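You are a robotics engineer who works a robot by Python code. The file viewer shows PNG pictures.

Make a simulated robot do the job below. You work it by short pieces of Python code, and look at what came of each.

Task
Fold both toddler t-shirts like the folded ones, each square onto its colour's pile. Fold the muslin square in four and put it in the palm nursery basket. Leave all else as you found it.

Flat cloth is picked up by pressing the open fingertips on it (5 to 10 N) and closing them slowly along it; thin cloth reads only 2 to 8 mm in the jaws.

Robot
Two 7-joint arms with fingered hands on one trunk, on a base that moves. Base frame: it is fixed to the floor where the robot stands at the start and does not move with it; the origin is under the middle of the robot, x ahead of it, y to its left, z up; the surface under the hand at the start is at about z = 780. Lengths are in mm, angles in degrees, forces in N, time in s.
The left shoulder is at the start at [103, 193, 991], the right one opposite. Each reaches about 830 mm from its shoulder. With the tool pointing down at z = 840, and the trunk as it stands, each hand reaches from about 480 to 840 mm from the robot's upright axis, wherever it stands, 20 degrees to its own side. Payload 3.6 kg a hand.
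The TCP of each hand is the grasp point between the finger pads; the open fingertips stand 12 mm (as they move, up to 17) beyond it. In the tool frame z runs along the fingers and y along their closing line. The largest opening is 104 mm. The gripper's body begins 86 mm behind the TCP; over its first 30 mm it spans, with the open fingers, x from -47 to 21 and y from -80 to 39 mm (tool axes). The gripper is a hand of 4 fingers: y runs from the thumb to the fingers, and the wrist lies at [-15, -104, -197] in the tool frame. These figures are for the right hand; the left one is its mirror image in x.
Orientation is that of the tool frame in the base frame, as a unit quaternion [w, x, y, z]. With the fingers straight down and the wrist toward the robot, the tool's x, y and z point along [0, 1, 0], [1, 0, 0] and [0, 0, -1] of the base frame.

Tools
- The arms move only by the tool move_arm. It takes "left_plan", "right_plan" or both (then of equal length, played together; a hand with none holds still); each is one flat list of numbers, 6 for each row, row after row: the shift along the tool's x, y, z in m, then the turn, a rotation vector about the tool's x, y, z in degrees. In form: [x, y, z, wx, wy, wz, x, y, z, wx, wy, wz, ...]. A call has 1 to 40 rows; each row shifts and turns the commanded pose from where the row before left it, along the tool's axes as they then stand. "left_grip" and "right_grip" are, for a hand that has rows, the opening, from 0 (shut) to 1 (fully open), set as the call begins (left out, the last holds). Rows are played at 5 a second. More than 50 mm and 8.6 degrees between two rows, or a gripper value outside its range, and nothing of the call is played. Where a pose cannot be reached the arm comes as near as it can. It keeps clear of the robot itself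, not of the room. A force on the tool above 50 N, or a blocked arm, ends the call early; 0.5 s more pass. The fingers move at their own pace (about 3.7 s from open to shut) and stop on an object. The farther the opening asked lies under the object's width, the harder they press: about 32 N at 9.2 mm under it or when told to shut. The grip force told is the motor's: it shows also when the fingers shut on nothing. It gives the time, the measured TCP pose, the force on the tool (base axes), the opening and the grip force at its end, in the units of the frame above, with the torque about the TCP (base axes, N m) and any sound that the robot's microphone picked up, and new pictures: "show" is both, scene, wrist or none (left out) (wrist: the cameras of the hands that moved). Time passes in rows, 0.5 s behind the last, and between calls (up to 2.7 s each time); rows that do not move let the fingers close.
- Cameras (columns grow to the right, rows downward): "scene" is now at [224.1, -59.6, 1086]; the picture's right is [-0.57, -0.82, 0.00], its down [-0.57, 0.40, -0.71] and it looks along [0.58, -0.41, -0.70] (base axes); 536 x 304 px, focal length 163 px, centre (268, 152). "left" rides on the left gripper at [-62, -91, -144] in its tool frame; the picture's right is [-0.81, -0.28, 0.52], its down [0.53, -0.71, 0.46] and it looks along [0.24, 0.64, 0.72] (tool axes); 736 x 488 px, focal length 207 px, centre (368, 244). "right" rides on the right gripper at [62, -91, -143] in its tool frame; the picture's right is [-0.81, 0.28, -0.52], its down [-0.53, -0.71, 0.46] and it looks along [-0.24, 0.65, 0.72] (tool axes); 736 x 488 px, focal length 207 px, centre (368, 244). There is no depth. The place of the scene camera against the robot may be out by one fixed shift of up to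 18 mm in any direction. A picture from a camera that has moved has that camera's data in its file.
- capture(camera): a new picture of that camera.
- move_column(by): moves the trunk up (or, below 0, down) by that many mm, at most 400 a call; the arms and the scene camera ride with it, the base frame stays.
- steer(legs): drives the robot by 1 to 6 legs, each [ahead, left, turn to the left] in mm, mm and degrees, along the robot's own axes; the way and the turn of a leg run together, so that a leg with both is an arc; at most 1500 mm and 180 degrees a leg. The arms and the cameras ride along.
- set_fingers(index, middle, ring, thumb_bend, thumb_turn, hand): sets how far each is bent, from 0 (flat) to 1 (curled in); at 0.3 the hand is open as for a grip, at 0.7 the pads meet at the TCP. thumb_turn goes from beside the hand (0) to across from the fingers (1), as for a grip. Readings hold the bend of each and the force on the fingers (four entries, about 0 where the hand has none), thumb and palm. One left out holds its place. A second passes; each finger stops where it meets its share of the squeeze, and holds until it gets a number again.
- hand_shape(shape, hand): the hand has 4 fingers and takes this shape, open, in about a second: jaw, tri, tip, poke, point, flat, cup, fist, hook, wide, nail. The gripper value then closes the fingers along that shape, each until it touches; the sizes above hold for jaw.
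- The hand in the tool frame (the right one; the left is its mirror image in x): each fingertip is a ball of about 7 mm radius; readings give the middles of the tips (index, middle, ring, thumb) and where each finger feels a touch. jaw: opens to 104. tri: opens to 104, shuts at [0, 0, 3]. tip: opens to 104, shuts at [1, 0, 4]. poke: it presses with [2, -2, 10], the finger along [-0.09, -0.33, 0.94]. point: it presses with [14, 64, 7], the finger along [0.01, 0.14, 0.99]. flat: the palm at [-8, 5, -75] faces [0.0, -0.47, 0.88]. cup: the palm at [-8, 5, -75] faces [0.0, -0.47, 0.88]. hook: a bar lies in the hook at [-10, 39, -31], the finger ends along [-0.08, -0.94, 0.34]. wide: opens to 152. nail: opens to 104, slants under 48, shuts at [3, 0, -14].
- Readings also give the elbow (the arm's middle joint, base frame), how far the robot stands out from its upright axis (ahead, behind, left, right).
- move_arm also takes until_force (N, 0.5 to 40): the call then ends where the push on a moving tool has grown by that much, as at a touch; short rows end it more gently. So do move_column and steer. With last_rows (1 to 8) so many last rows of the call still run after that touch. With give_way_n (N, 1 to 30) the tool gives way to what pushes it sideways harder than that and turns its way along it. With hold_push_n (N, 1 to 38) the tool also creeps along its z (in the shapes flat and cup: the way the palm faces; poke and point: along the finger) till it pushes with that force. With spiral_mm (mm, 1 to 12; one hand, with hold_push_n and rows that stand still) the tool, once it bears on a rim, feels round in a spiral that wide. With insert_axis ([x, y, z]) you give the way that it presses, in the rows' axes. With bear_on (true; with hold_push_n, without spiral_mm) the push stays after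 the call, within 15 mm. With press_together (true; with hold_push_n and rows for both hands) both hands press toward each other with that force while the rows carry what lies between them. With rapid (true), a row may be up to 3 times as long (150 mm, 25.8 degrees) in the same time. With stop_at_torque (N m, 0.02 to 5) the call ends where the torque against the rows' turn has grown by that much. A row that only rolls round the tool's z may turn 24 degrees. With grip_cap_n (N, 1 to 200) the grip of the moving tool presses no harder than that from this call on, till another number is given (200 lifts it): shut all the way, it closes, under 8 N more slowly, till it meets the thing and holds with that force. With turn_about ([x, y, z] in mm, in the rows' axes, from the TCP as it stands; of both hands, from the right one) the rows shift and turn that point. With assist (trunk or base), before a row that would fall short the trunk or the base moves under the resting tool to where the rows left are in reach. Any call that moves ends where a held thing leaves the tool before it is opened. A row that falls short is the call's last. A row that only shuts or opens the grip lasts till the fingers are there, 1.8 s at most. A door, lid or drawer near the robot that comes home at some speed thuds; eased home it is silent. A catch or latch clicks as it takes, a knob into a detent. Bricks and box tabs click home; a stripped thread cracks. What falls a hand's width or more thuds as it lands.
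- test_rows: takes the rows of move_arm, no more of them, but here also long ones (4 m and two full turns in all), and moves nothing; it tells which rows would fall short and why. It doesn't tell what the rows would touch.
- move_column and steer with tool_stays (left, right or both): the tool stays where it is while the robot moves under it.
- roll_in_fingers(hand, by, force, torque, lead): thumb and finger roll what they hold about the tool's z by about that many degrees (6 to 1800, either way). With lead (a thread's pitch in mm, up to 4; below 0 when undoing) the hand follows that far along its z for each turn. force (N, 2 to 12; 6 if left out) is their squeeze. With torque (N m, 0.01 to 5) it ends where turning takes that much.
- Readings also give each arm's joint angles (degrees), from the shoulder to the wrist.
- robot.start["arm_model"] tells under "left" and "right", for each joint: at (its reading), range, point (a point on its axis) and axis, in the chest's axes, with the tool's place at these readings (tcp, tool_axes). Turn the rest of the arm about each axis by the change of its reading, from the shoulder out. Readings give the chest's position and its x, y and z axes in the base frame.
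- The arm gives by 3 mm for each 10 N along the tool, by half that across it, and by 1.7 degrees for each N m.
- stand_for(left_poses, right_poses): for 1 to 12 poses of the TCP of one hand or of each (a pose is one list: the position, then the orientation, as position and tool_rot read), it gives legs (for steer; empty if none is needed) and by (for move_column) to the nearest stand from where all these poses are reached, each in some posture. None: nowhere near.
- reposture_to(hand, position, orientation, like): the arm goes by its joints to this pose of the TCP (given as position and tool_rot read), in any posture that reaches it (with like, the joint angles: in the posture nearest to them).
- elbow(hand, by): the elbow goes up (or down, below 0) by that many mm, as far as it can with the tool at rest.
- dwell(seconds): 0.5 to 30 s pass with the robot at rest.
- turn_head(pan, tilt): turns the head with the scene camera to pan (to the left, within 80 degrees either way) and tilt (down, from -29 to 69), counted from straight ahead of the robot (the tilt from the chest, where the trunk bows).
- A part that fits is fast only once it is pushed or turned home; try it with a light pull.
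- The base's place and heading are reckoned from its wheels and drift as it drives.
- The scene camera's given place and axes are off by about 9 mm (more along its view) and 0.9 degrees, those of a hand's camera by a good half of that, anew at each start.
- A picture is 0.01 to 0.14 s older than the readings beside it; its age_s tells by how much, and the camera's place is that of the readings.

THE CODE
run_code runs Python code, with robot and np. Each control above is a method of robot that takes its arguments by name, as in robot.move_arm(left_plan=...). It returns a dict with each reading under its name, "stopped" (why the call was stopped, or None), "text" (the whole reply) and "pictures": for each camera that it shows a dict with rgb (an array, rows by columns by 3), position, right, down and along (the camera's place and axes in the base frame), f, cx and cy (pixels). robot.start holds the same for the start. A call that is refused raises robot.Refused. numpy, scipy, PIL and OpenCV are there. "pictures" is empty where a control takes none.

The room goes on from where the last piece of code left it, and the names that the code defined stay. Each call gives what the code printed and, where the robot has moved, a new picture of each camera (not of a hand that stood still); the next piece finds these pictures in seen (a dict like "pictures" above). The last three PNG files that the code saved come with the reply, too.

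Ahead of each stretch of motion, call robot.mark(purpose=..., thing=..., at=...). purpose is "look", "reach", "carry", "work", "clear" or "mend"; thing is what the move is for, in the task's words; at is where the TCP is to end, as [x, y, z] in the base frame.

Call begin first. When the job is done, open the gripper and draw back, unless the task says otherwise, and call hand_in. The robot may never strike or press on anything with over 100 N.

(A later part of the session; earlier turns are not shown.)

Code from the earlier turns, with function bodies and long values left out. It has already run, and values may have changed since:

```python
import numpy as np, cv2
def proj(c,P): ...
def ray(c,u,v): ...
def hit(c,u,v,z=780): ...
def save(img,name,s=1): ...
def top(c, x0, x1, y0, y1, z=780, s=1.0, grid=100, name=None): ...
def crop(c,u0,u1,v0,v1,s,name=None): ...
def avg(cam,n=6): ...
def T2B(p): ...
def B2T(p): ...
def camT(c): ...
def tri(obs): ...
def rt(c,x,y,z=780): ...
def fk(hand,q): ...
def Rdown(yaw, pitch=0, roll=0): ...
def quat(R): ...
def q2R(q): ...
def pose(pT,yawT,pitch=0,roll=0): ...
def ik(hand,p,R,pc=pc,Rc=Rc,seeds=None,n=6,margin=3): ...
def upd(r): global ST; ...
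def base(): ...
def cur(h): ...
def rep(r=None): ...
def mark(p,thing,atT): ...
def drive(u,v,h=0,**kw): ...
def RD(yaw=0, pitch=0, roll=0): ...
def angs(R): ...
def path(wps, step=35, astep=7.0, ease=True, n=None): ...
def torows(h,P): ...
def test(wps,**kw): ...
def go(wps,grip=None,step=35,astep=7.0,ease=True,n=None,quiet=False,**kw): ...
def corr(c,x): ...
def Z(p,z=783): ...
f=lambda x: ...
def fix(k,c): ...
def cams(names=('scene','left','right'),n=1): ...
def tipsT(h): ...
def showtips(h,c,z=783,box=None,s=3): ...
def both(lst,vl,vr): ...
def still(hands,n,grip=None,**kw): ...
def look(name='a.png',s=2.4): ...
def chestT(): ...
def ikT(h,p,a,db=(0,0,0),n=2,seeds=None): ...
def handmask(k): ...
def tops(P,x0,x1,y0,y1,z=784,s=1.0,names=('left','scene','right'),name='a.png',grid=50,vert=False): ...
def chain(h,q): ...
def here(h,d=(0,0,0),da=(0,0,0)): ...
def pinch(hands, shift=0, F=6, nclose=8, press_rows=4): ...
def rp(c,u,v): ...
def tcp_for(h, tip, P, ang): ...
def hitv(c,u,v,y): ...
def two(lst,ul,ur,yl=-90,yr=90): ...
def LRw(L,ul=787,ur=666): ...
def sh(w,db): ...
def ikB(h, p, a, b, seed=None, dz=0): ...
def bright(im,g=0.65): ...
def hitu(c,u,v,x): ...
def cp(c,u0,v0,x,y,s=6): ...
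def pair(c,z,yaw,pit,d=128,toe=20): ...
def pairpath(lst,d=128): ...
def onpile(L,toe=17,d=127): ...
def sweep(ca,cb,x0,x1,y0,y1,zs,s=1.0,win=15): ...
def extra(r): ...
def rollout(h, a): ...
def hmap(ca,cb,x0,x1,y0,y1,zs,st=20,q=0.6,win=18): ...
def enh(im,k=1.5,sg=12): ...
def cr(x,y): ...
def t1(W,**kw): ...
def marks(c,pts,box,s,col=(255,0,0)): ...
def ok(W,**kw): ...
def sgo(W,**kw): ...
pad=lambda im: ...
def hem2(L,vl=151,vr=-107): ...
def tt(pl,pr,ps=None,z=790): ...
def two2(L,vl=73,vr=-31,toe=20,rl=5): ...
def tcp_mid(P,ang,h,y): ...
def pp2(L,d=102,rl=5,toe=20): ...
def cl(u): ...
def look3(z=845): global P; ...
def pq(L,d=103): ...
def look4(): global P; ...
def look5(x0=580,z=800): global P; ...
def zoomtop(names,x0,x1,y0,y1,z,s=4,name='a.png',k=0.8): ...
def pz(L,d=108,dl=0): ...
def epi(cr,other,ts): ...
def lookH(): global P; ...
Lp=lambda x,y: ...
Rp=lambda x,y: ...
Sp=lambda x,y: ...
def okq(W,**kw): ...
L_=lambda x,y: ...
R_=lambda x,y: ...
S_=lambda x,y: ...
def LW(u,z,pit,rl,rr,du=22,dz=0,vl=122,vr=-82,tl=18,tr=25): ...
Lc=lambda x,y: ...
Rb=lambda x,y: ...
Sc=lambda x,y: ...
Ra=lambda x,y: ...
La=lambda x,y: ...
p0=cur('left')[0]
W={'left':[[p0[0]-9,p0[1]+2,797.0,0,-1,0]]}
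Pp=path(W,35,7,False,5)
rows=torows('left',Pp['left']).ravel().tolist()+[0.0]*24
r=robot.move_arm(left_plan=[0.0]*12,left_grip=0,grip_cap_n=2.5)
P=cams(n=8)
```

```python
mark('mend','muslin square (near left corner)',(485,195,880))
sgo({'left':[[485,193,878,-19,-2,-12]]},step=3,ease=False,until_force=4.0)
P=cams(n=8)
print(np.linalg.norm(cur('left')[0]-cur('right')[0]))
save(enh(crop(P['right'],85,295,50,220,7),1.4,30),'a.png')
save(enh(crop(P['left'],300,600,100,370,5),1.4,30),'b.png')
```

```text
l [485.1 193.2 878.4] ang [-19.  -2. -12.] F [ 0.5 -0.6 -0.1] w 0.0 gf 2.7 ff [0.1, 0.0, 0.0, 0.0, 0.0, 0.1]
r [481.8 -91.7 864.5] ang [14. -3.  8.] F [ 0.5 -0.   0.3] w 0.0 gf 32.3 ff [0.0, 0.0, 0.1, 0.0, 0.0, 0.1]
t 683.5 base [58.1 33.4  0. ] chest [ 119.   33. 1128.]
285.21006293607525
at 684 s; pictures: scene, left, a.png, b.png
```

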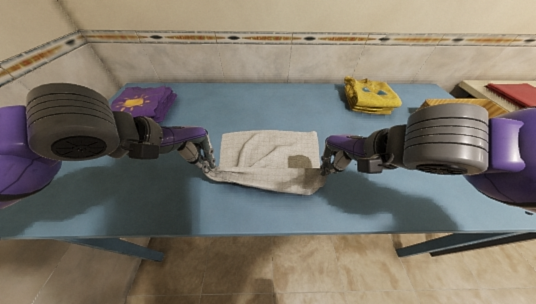

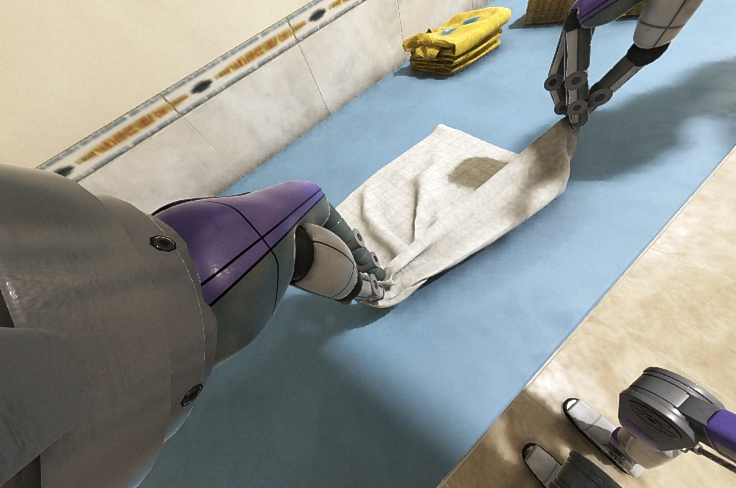

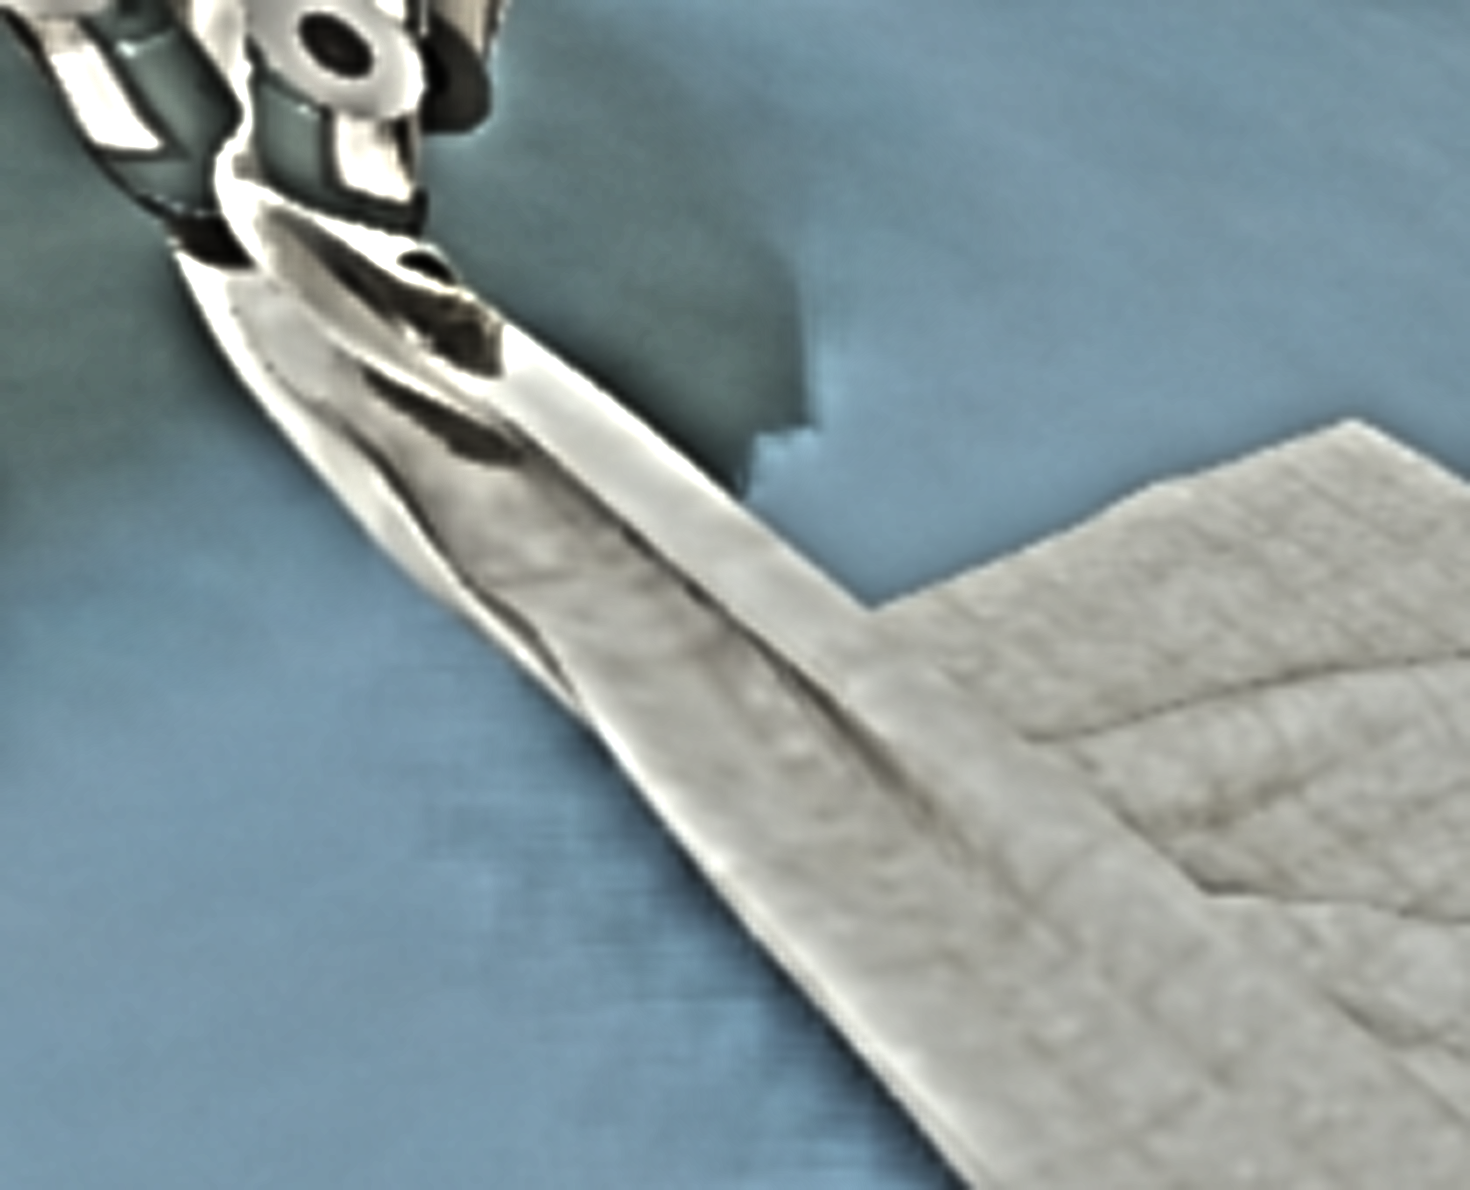

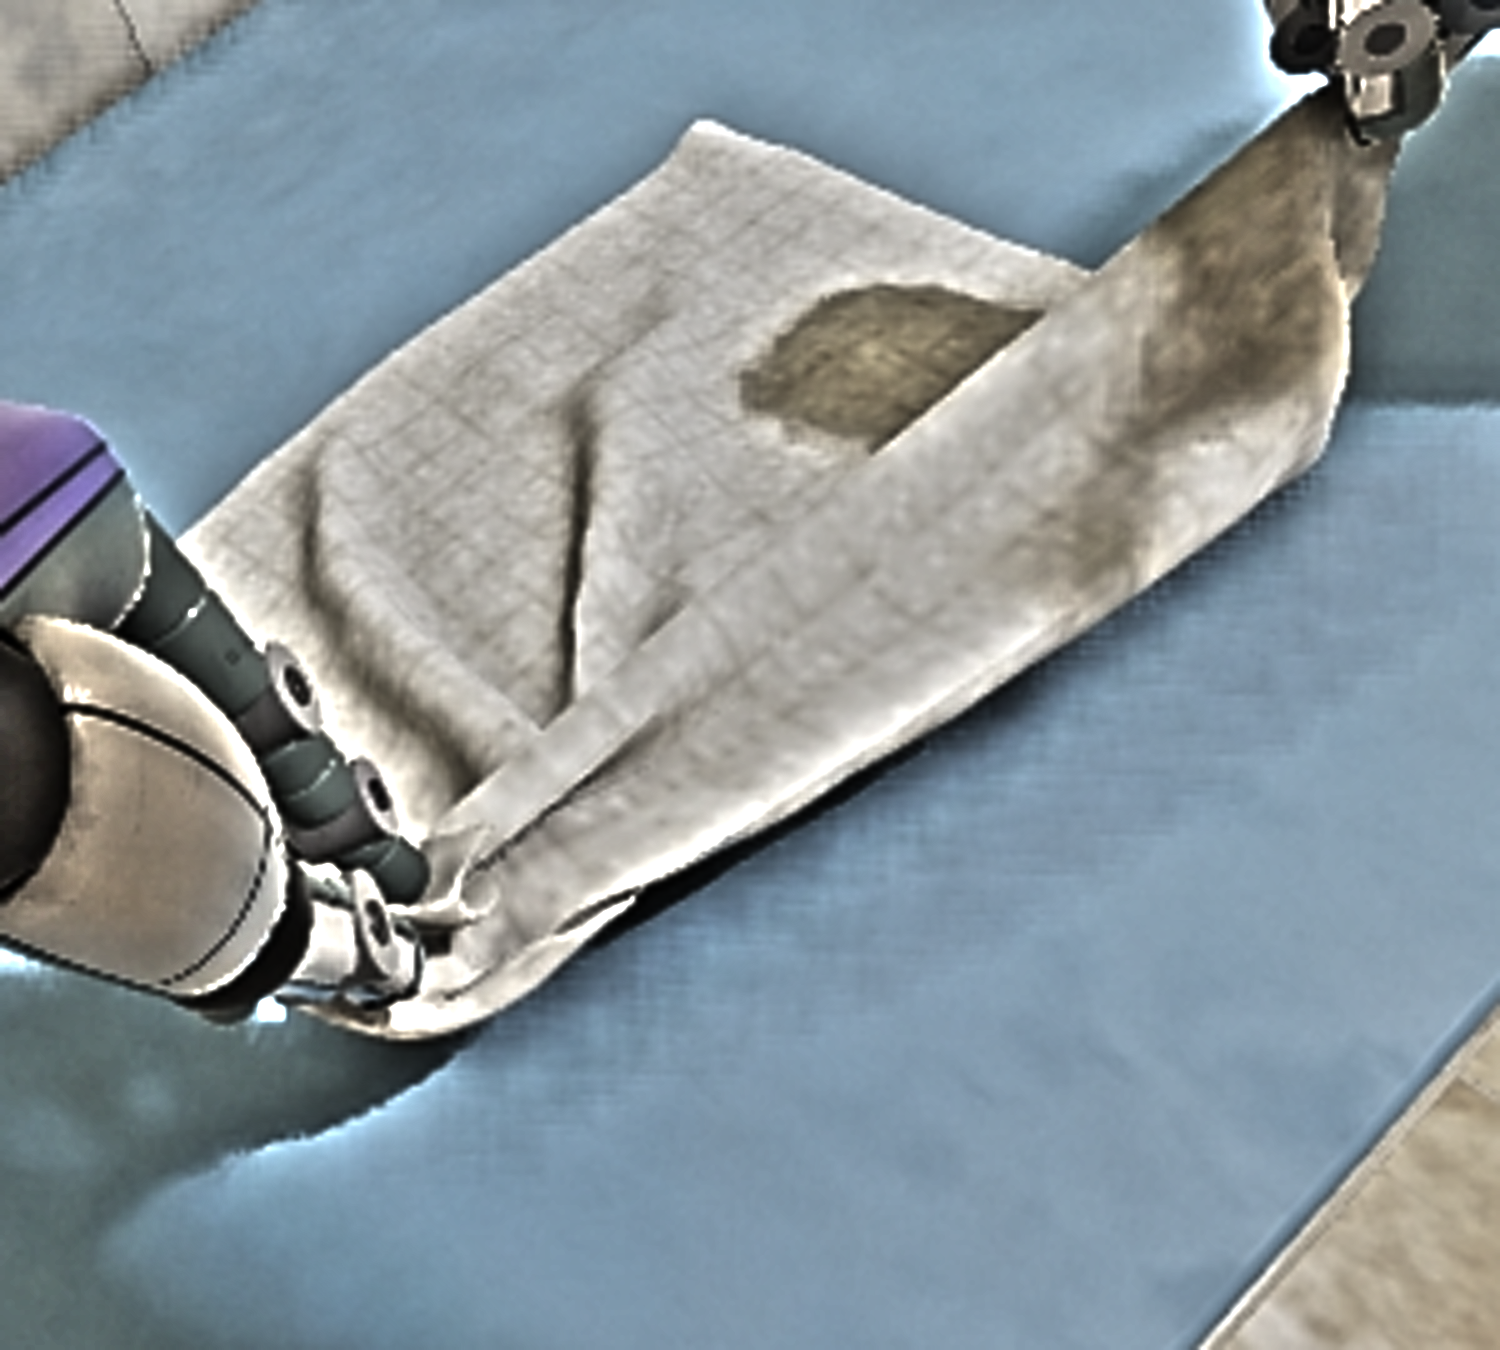

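```python
mark('work','muslin square (lift by two corners)',(560,205,1010))
sgo({'left':[[500,197,920,-20,0,-14],[560,201,1000,-22,2,-18]],'right':[[498,-94,915,17,0,11],[560,-98,1000,22,2,16]]},grip=0,step=16,grip_cap_n=200)
sgo({'left':[[560,218,1002,-22,2,-18]],'right':[[560,-115,1002,22,2,16]]},step=2.5,ease=False,until_force=1.3)
P=cams(n=8)
print(np.linalg.norm(cur('left')[0]-cur('right')[0]))
save(enh(crop(P['right'],85,395,60,360,4),1.4,30),'a.png')
save(enh(crop(P['left'],300,600,100,370,4),1.4,30),'b.png')
save(enh(crop(P['scene'],175,365,50,200,8),0.9,25),'c.png')
```

```text
l [ 559.8  200.  1000.3] ang [-22.   2. -18.] F [ 0.4 -0.5  0.1] w 0.0 gf 32.2 ff [0.0, 0.0, 0.0, 0.1, 0.1, 0.1]
r [ 560.   -98.4 1000.7] ang [22.  2. 16.] F [-0.1 -0.2  0.1] w 0.0 gf 31.6 ff [0.0, 0.0, 0.0, 0.0, 0.0, 0.1]
t 686.4 base [58.1 33.4  0. ] chest [ 119.   33. 1128.]
STOPPED: stopped in row 8 (left hand): the force on the tool changed by as much as was asked; the commanded pose now lies on the row's line, as far along as the tool got
l [ 560.4  216.3 1001.8] ang [-22.   2. -18.] F [ 0.7 -1.3  0. ] w 0.0 gf 32.1 ff [0.1, 0.1, 0.0, 0.0, 0.1, 0.1]
r [ 559.2 -114.5 1001.2] ang [22.  2. 16.] F [ 0.2  0.8 -0.3] w 0.0 gf 31.7 ff [0.1, 0.1, 0.1, 0.0, 0.1, 0.0]
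t 689.0 base [58.1 33.4  0. ] chest [ 119.   33. 1128.]
330.8479409033702
at 689 s; pictures: scene, right, left, a.png, b.png, c.png
```

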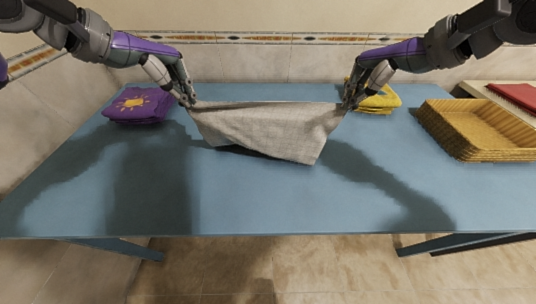

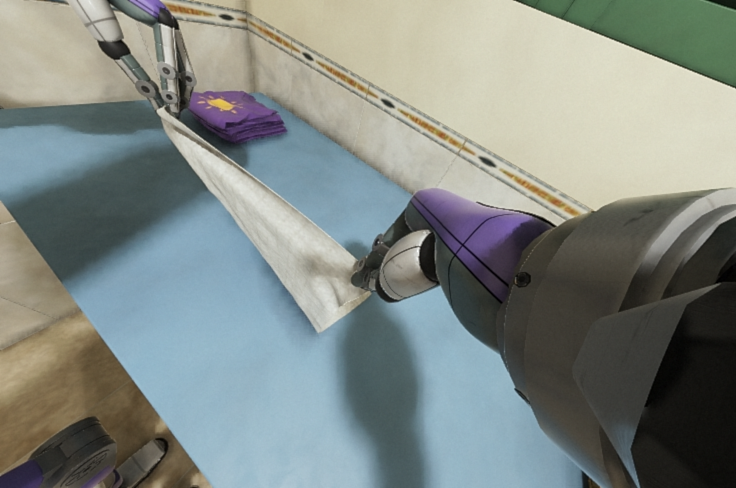

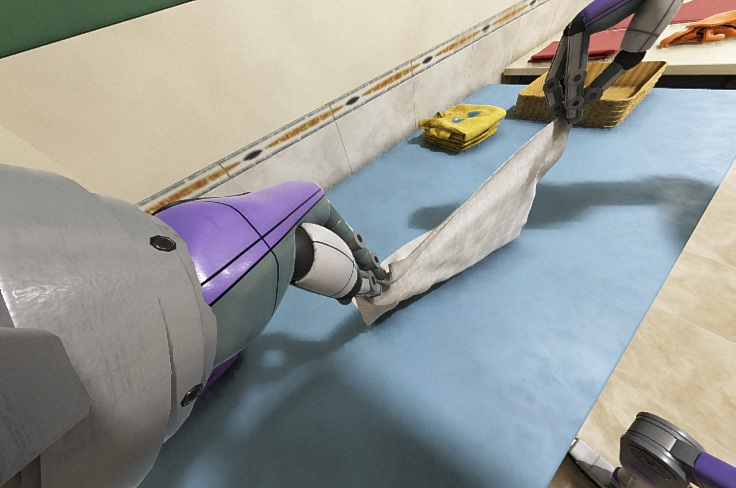

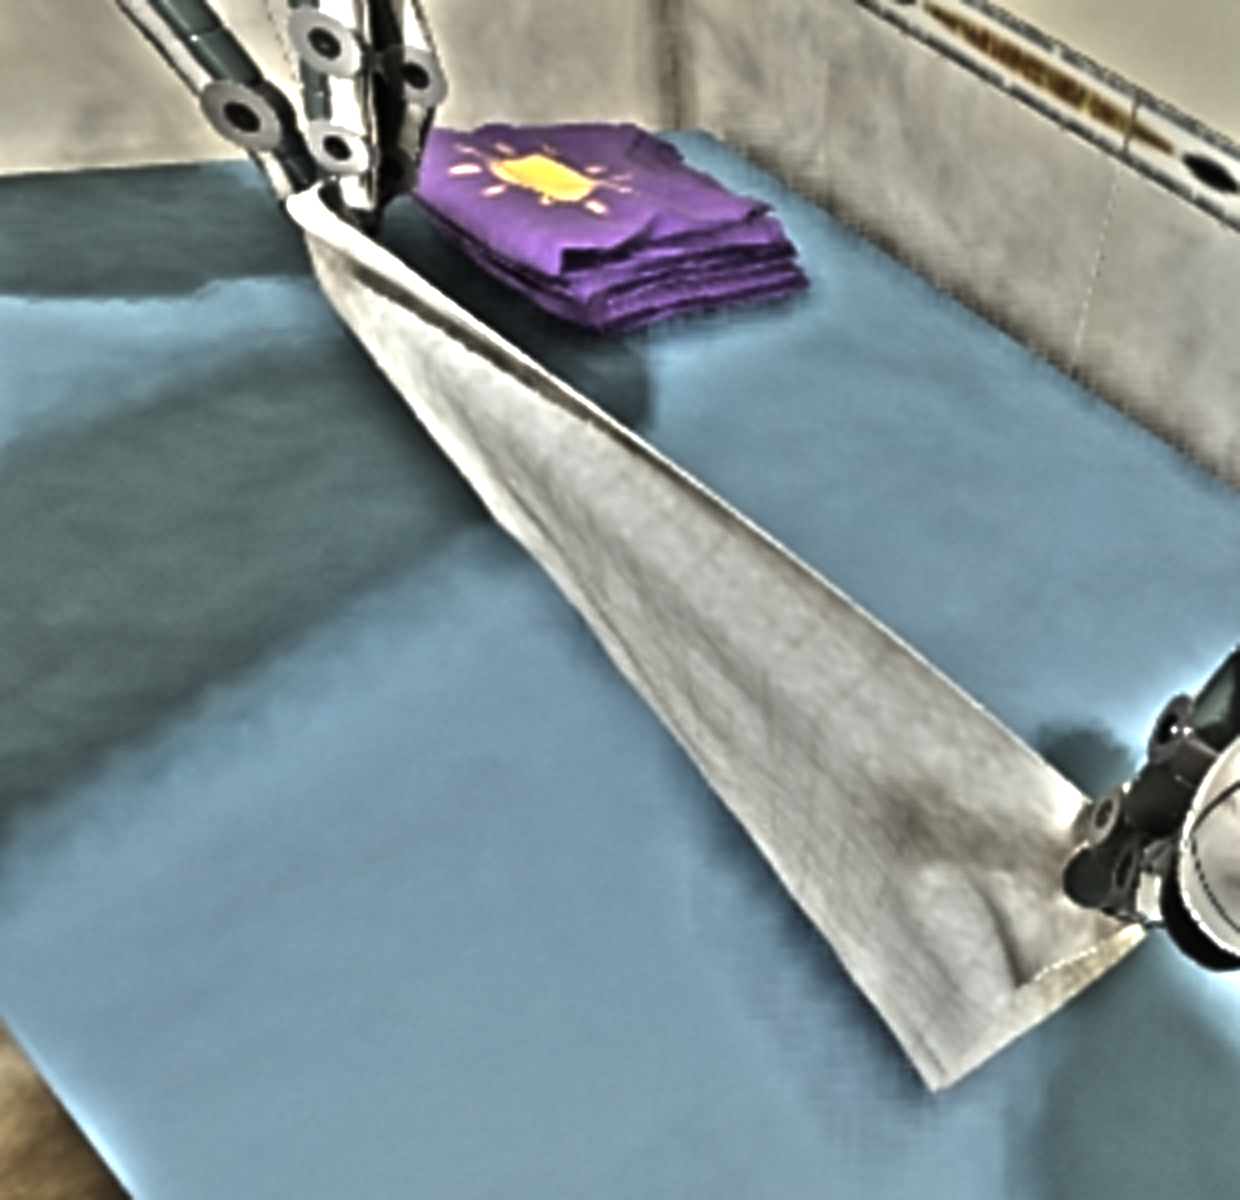

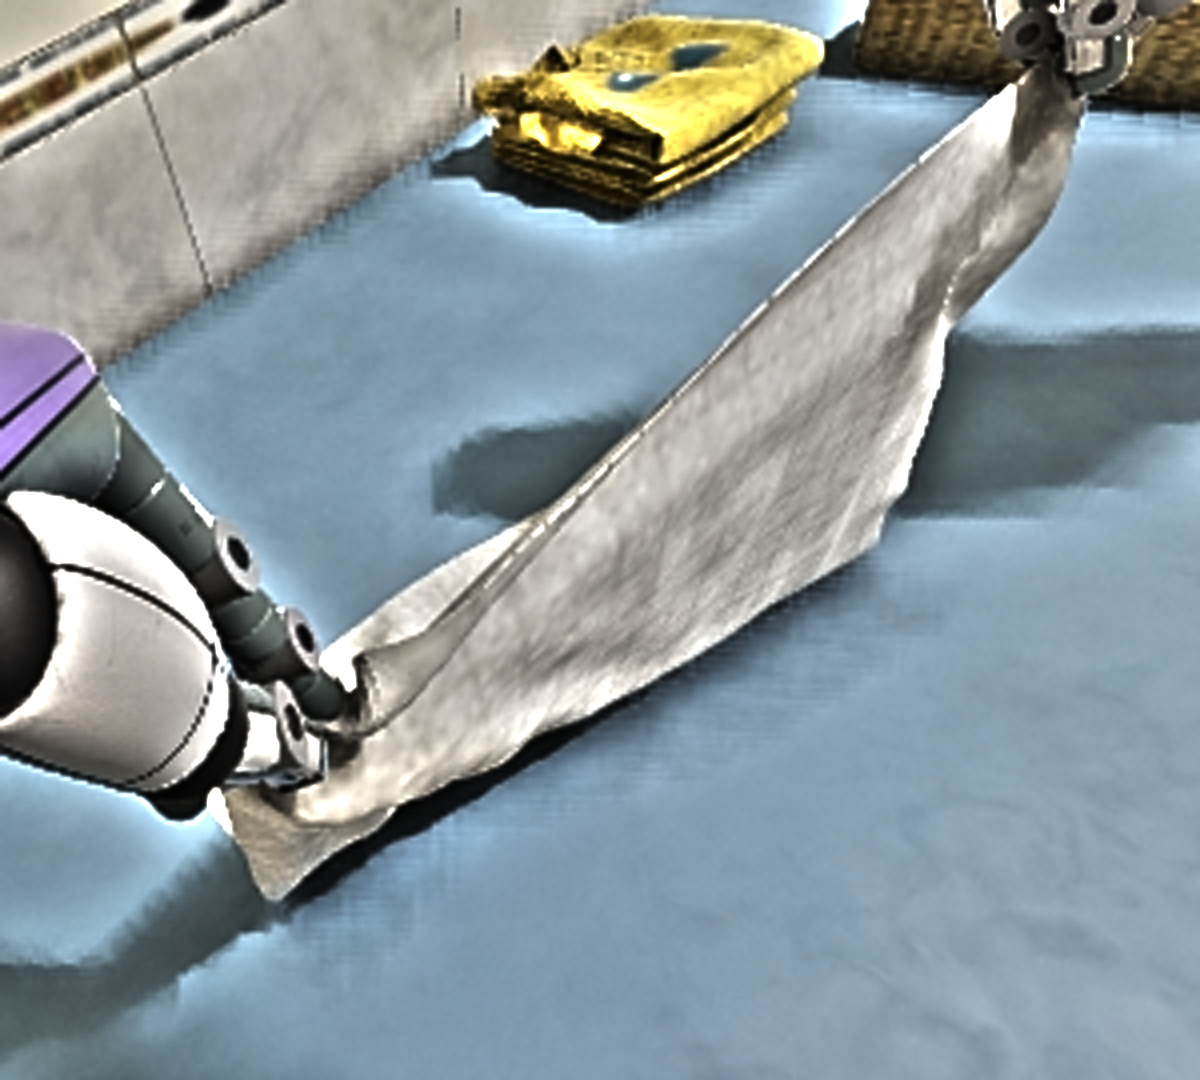

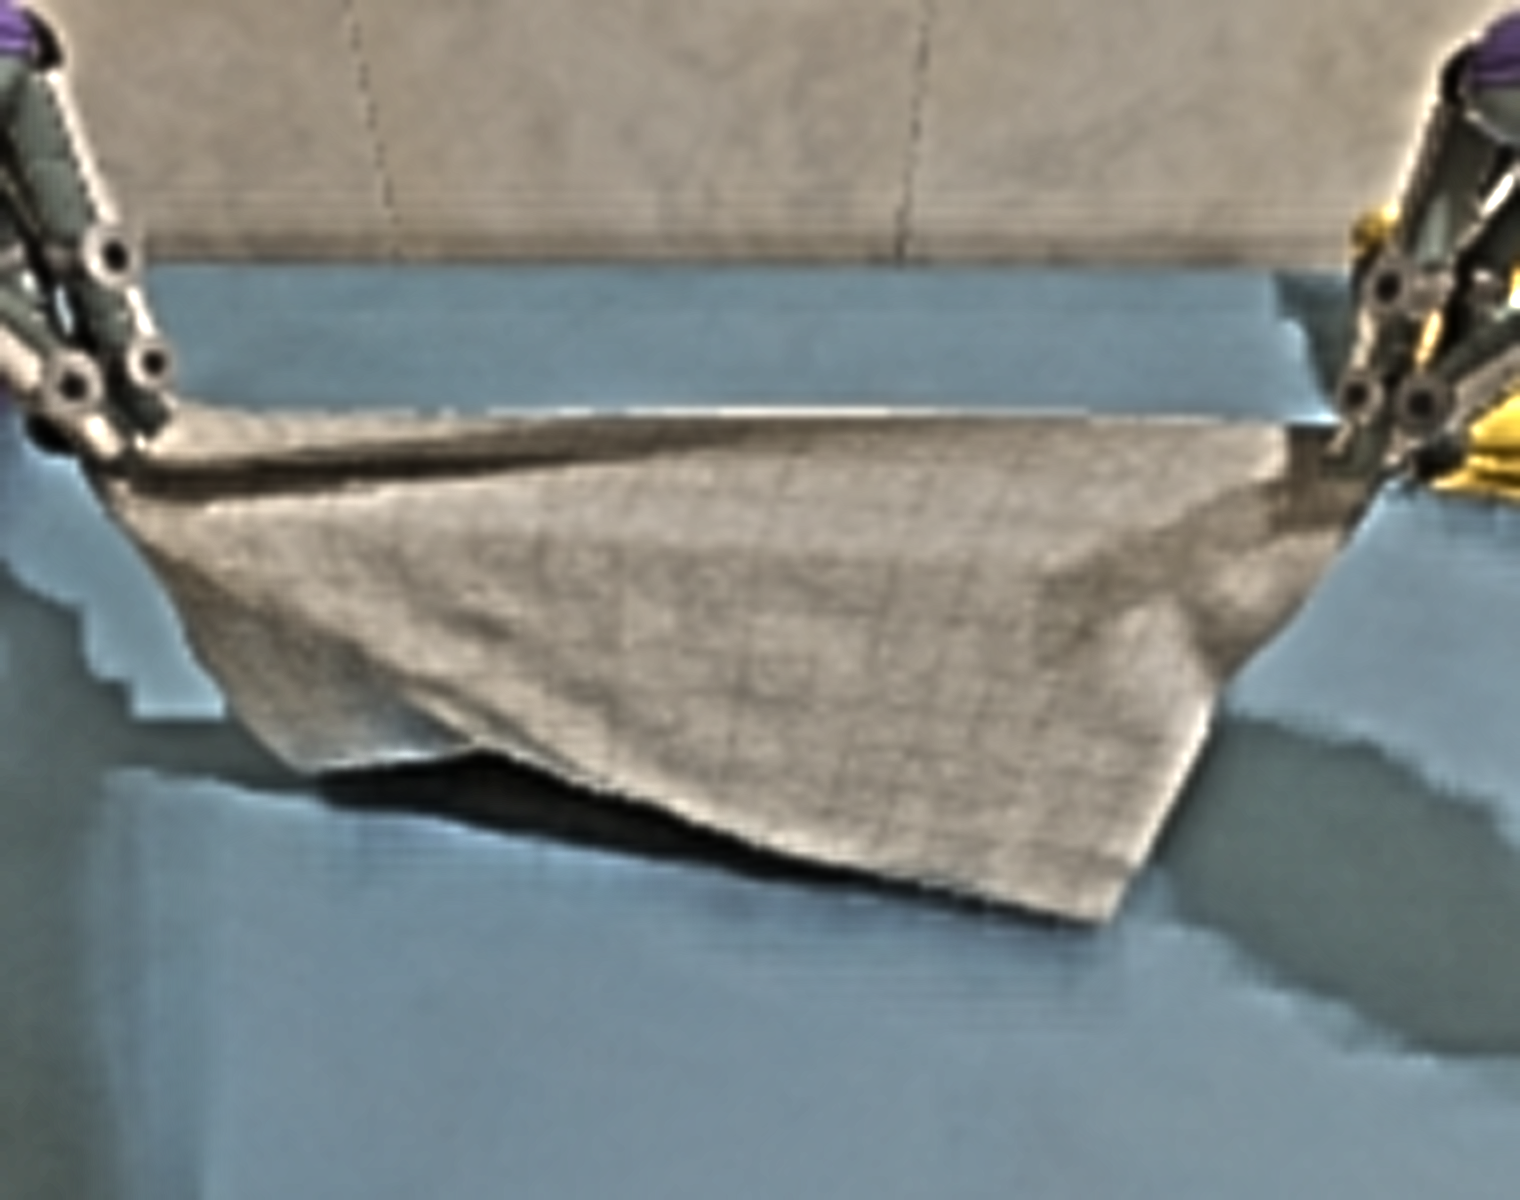

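```python
VL,VR=215,-114
def HW(L,dzl=0):
    return {'left':[[w[0]+(w[4] if len(w)>4 else 0),VL,w[1]+(w[5] if len(w)>5 else 0),-18,w[2],-w[3]] for w in L],'right':[[w[0],VR,w[1],18,w[2],w[3]] for w in L]}
W=HW([(620,1075,5,16),(690,1145,10,14,0,-12)])
mark('carry','muslin square (lay it flat)',(690,VR,1145))
sgo(W,step=22)
P=cams(n=8)
save(enh(crop(P['scene'],145,395,0,170,6),0.9,25),'c.png')
save(np.hstack([enh(crop(P['left'],300,600,100,400,3),1.4,30),enh(crop(P['right'],110,410,70,370,3),1.4,30)]),'a.png')
```

```text
l [ 690.   214.9 1132.4] ang [-18.  10. -14.] F [ 0.4 -0.8  0.3] w 0.0 gf 32.4 ff [0.0, 0.1, 0.0, 0.0, 0.0, 0.0]
r [ 690.6 -112.4 1145.1] ang [18. 10. 14.] F [-0.1  0.2  0.1] w 0.0 gf 32.0 ff [0.1, 0.1, 0.0, 0.0, 0.1, 0.1]
t 691.8 base [58.1 33.4  0. ] chest [ 119.   34. 1128.]
at 695 s; pictures: scene, right, left, c.png, a.png
```

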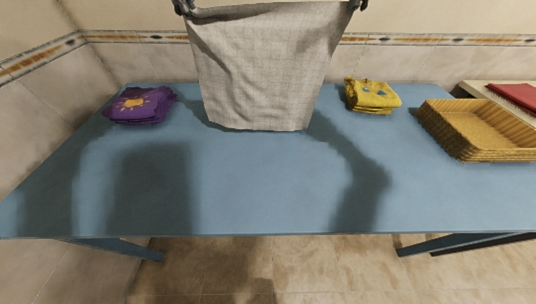

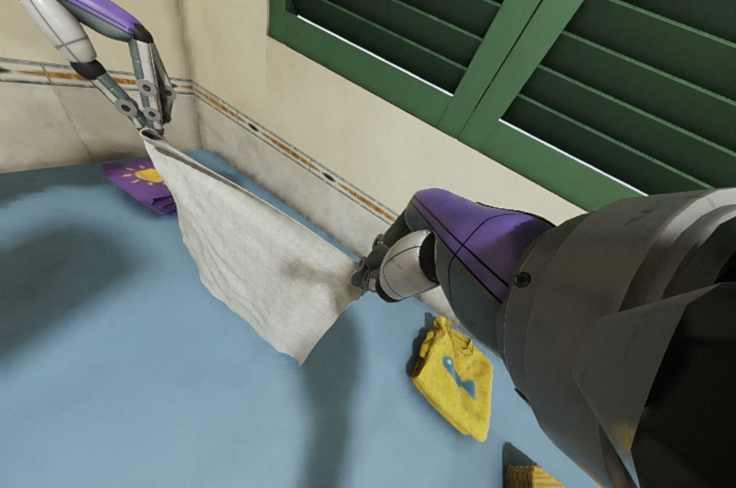

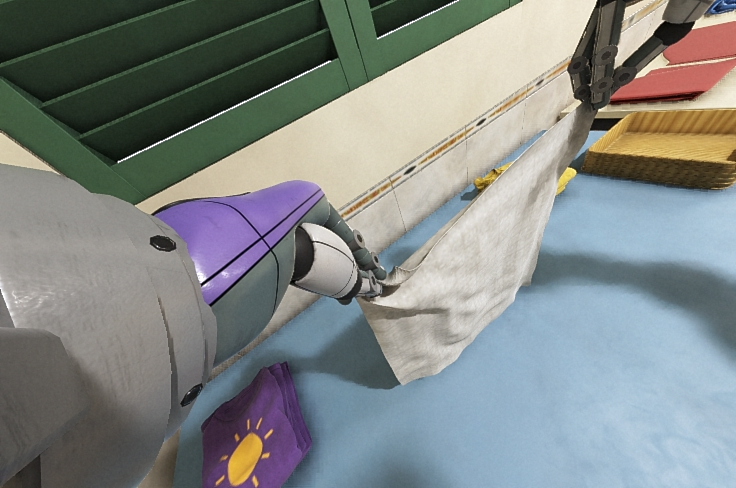

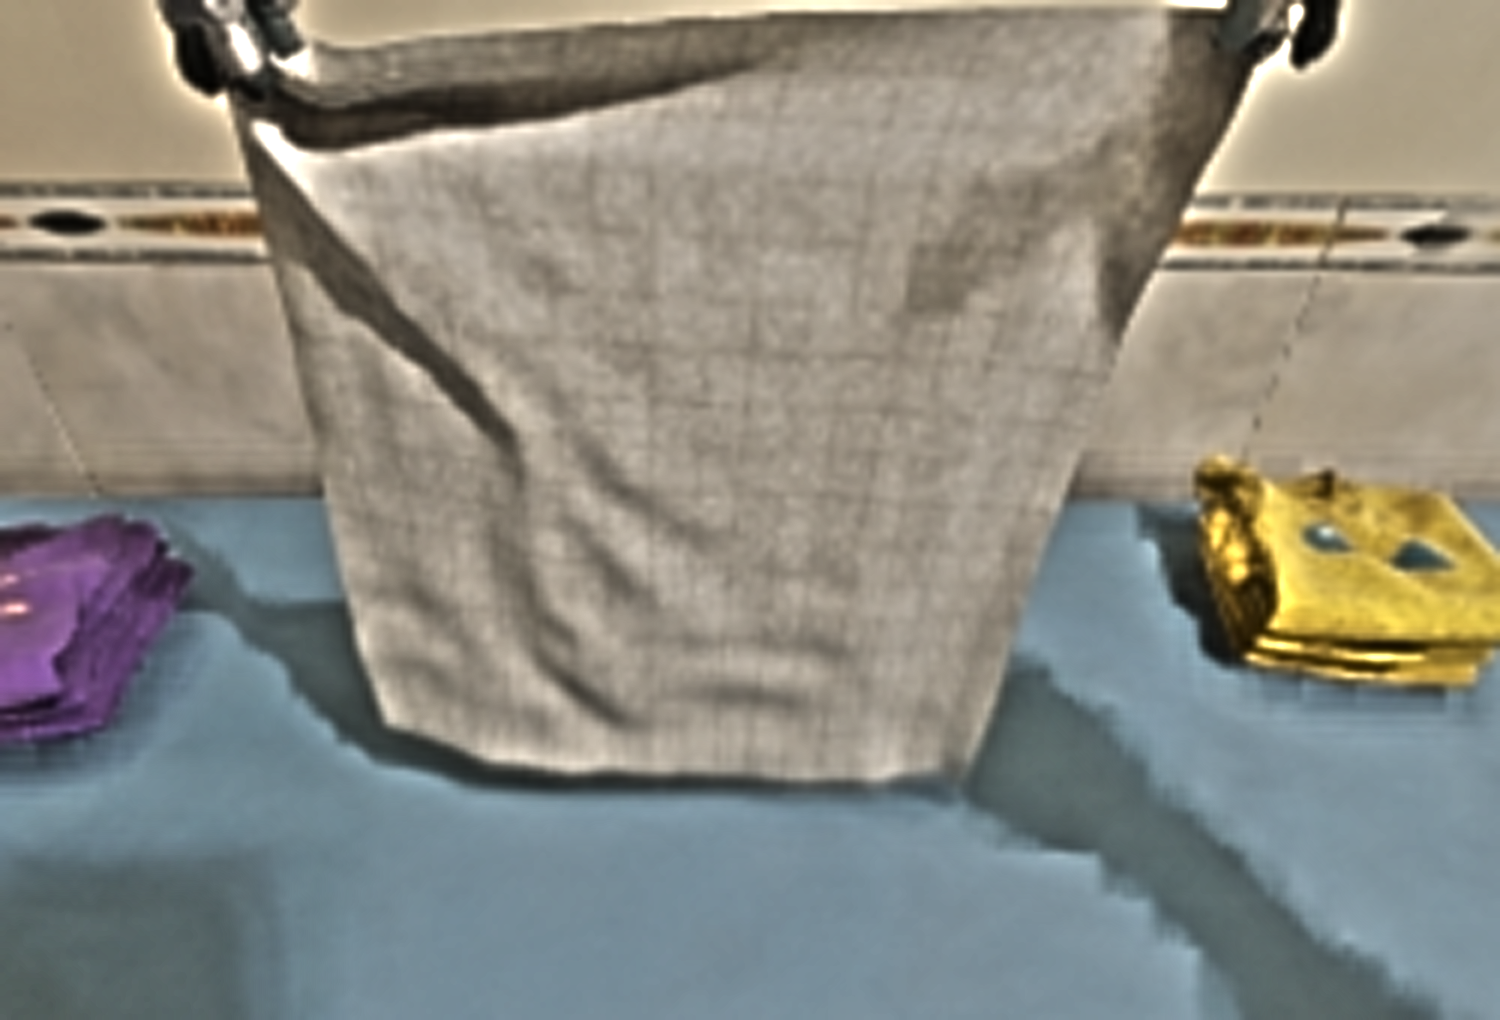

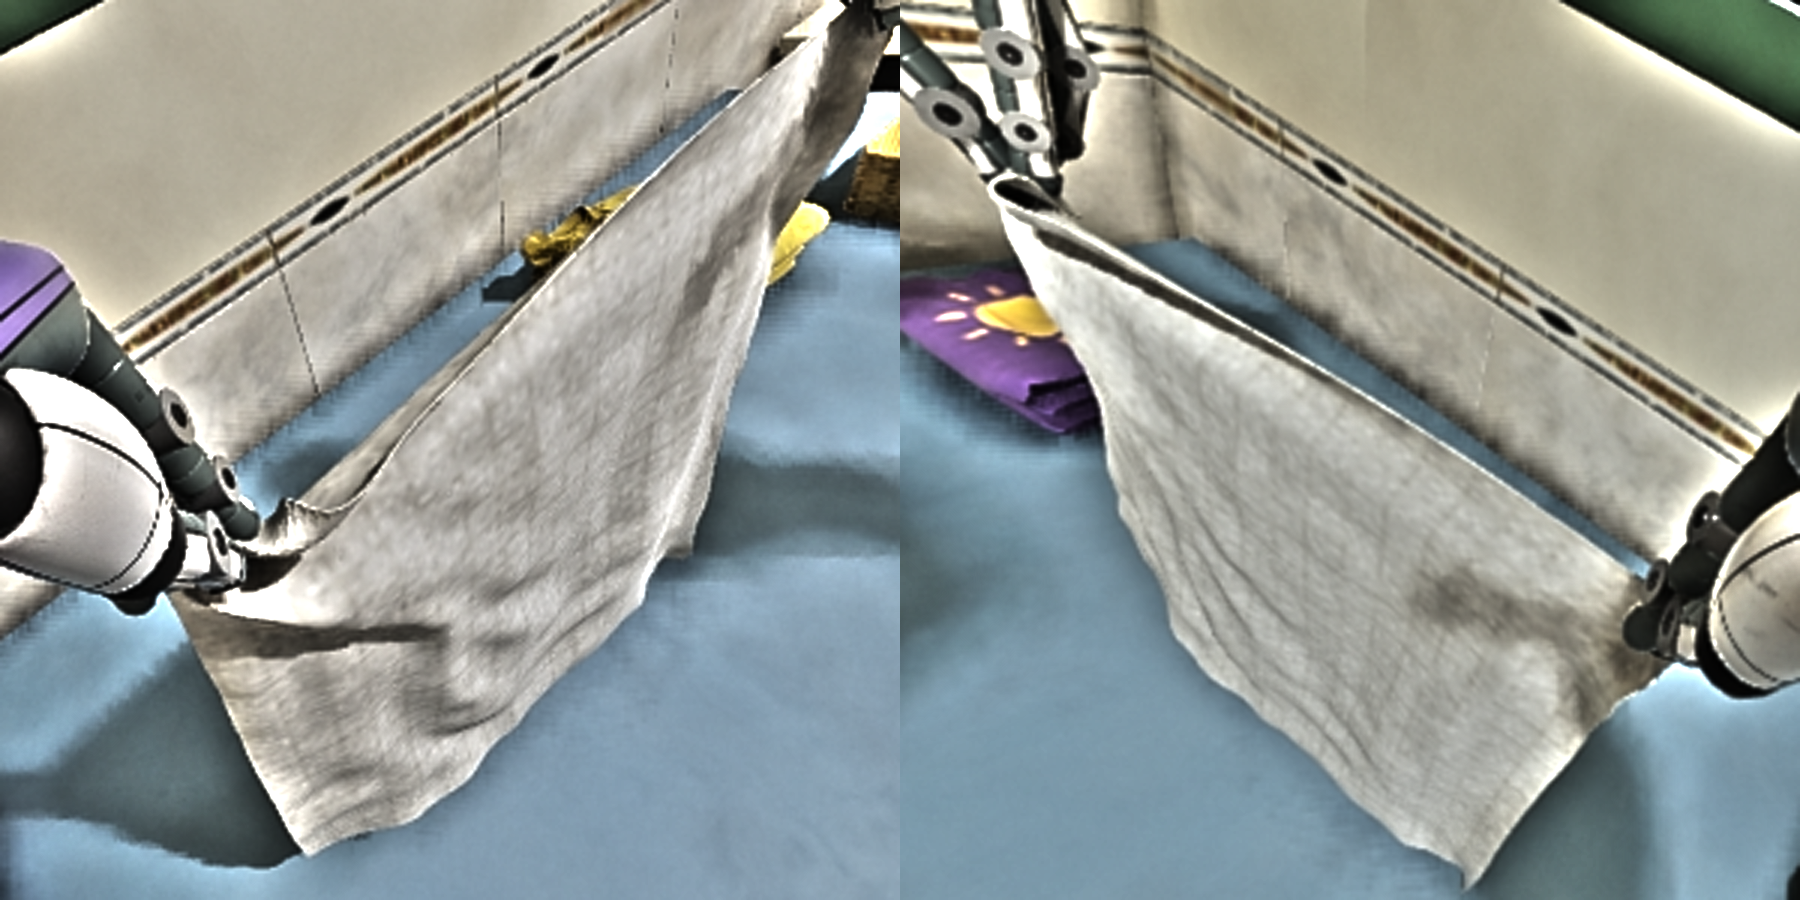

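```python
L_=lambda x,y:cp(P['left'],300,100,x,y,3)
R_=lambda x,y:cp(P['right'],110,70,x-900,y,3)
S_=lambda x,y:cp(P['scene'],145,0,x,y,6)
print('bl',tri([L_(307,855),S_(387,722)]))
print('br',tri([R_(1467,888),S_(962,782),L_(692,555)]))
print('ltip',tri([L_(290,500),S_(312,48)]))
print('kink',tri([L_(415,818),S_(487,762)]))
for pit in(-10,-15,-20,-25,-30):
  for F in (660,690,720):
    W=HW([(560,980,0,12),(F-60,860,pit*.7,8),(F,803,pit,6)])
    print(pit,F,okq(W),end='; ')
  print()
for un,z,pit in[(450,900,-5),(440,880,0),(430,850,0),(450,860,5),(420,830,-5)]:
    print(un,z,pit,okq(HW([(560,1000,8,12),(un,z,pit,10)])))
```

```text
bl (array([709.4, 255.1, 832.1]), array([0.8, 0.8]))
br (array([697.7, -81.3, 804.7]), array([5.4, 1.7, 3.9]))
ltip (array([ 681.7,  188. , 1134.2]), array([2.1, 2.1]))
kink (array([685.8, 192.2, 825. ]), array([1.6, 1.6]))
-10 660 True; -10 690 True; -10 720 True; 
-15 660 True; -15 690 True; -15 720 True; 
-20 660 True; -20 690 True; -20 720 True; 
-25 660 True; -25 690 True; -25 720 True; 
-30 660 True; -30 690 True; -30 720 False; 
450 900 -5 True
440 880 0 False
430 850 0 False
450 860 5 False
420 830 -5 False
at 695 s; pictures: scene
```

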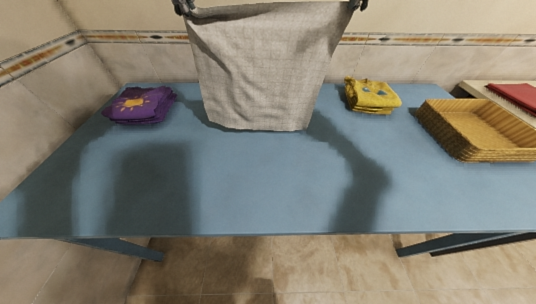

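```python
W=HW([(700,1140,10,14,2,-38),(672,1105,10,14,6,-38),(600,1042,6,13,10,-37),(525,978,0,12,14,-35),(466,928,-6,10,16,-33)])
mark('carry','muslin square (lay the far half down)',(466,VR,928))
sgo(W,step=18)
P=cams(n=8)
zoomtop(('left','scene','right'),440,780,-160,280,783,s=1.4)
```

```text
l [480.6 214.9 895.9] ang [-18.  -6. -10.] F [ 0.6 -2.2  0.3] w 0.0 gf 32.2 ff [0.1, 0.0, 0.1, 0.1, 0.1, 0.0]
r [ 465.8 -114.3  928.6] ang [18. -6. 10.] F [ 0.2  1.4 -0.4] w 0.0 gf 31.8 ff [0.0, 0.0, 0.0, 0.0, 0.1, 0.0]
t 699.8 base [58.2 33.3  0. ] chest [ 119.   33. 1128.]
at 700 s; pictures: scene, right, left, a.png
```

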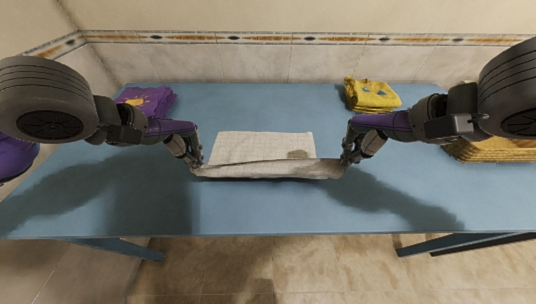

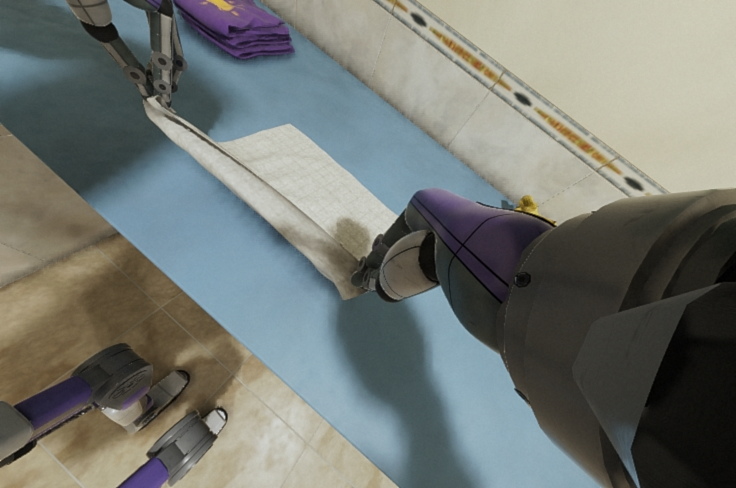

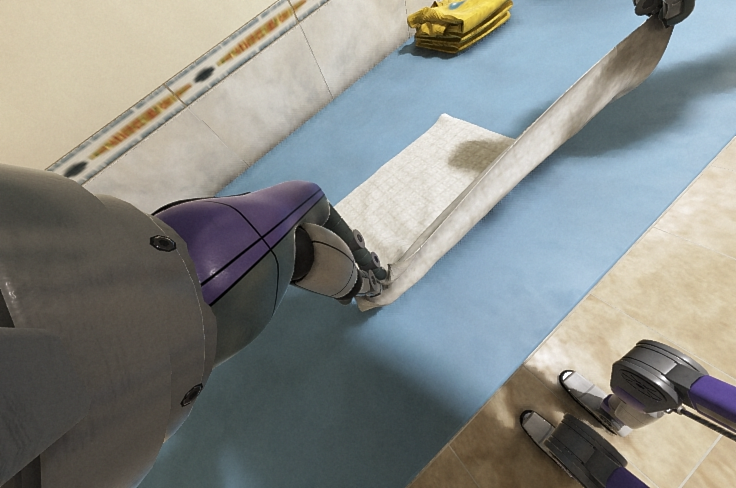

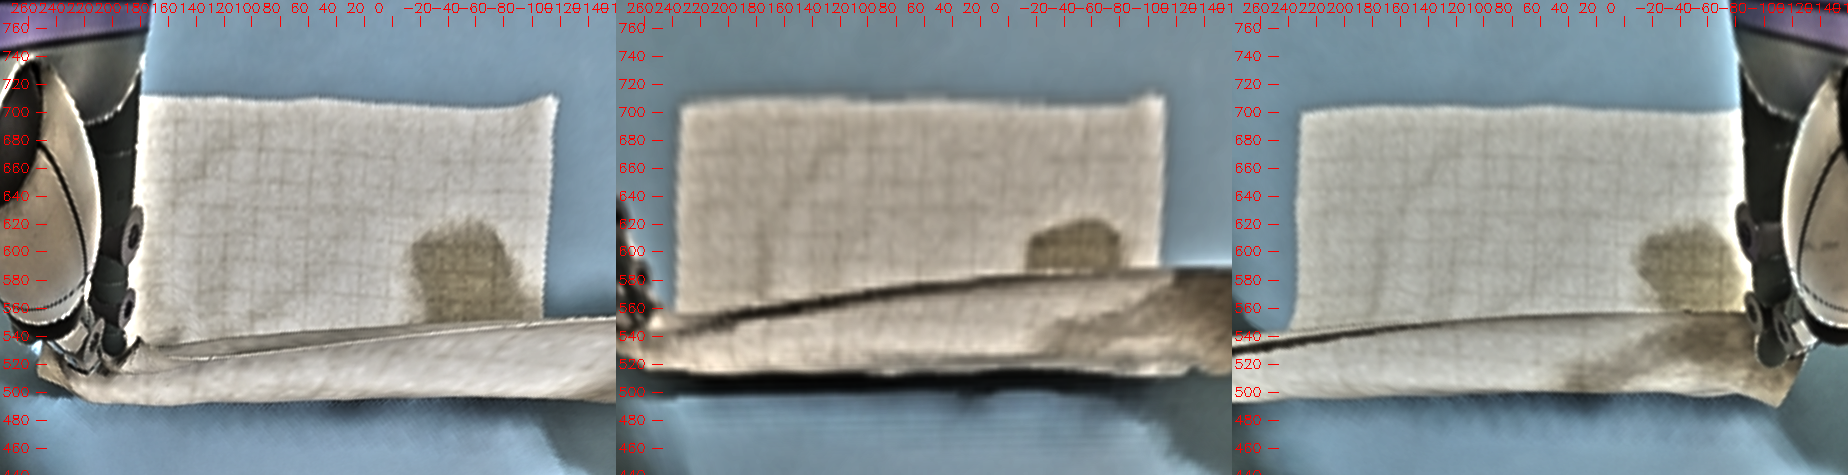

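```python
def FW(L):
    W={'left':[],'right':[]}
    for (x,h,pit,dv,rl) in L:
        W['right'].append([534+x,-113+dv,783+h,18,pit,rl])
        k=131/167
        W['left'].append([534+x*k,213+dv,783+max(h*k,min(h,21)),-18,pit,-rl])
    return W
W=FW([(-10,145,-10,5,10),(60,128,-15,10,8),(118,88,-20,12,6),(152,45,-24,12,5),(164,22,-25,12,4)])
mark('work','muslin square (first fold)',(698,-101,805))
sgo(W,step=16)
P=cams(n=8)
zoomtop(('left','scene','right'),480,760,-160,280,786,s=1.4)
save(np.hstack([enh(crop(P['left'],290,490,190,380,4),1.4,30),enh(crop(P['right'],250,450,190,380,4),1.4,30)]),'b.png')
```

```text
l [662.4 225.4 804.3] ang [-18. -25.  -4.] F [ 0.8 -2.5  0.2] w 0.0 gf 31.9 ff [0.0, 0.0, 0.0, 0.0, 0.0, 0.0]
r [ 697.2 -100.6  803.9] ang [ 18. -25.   4.] F [ 0.5  2.1 -0.1] w 0.0 gf 31.6 ff [0.2, 0.1, 0.1, 0.0, 0.0, 0.0]
t 704.8 base [58.1 33.4  0. ] chest [ 119.   33. 1127.]
at 705 s; pictures: scene, right, left, a.png, b.png
```

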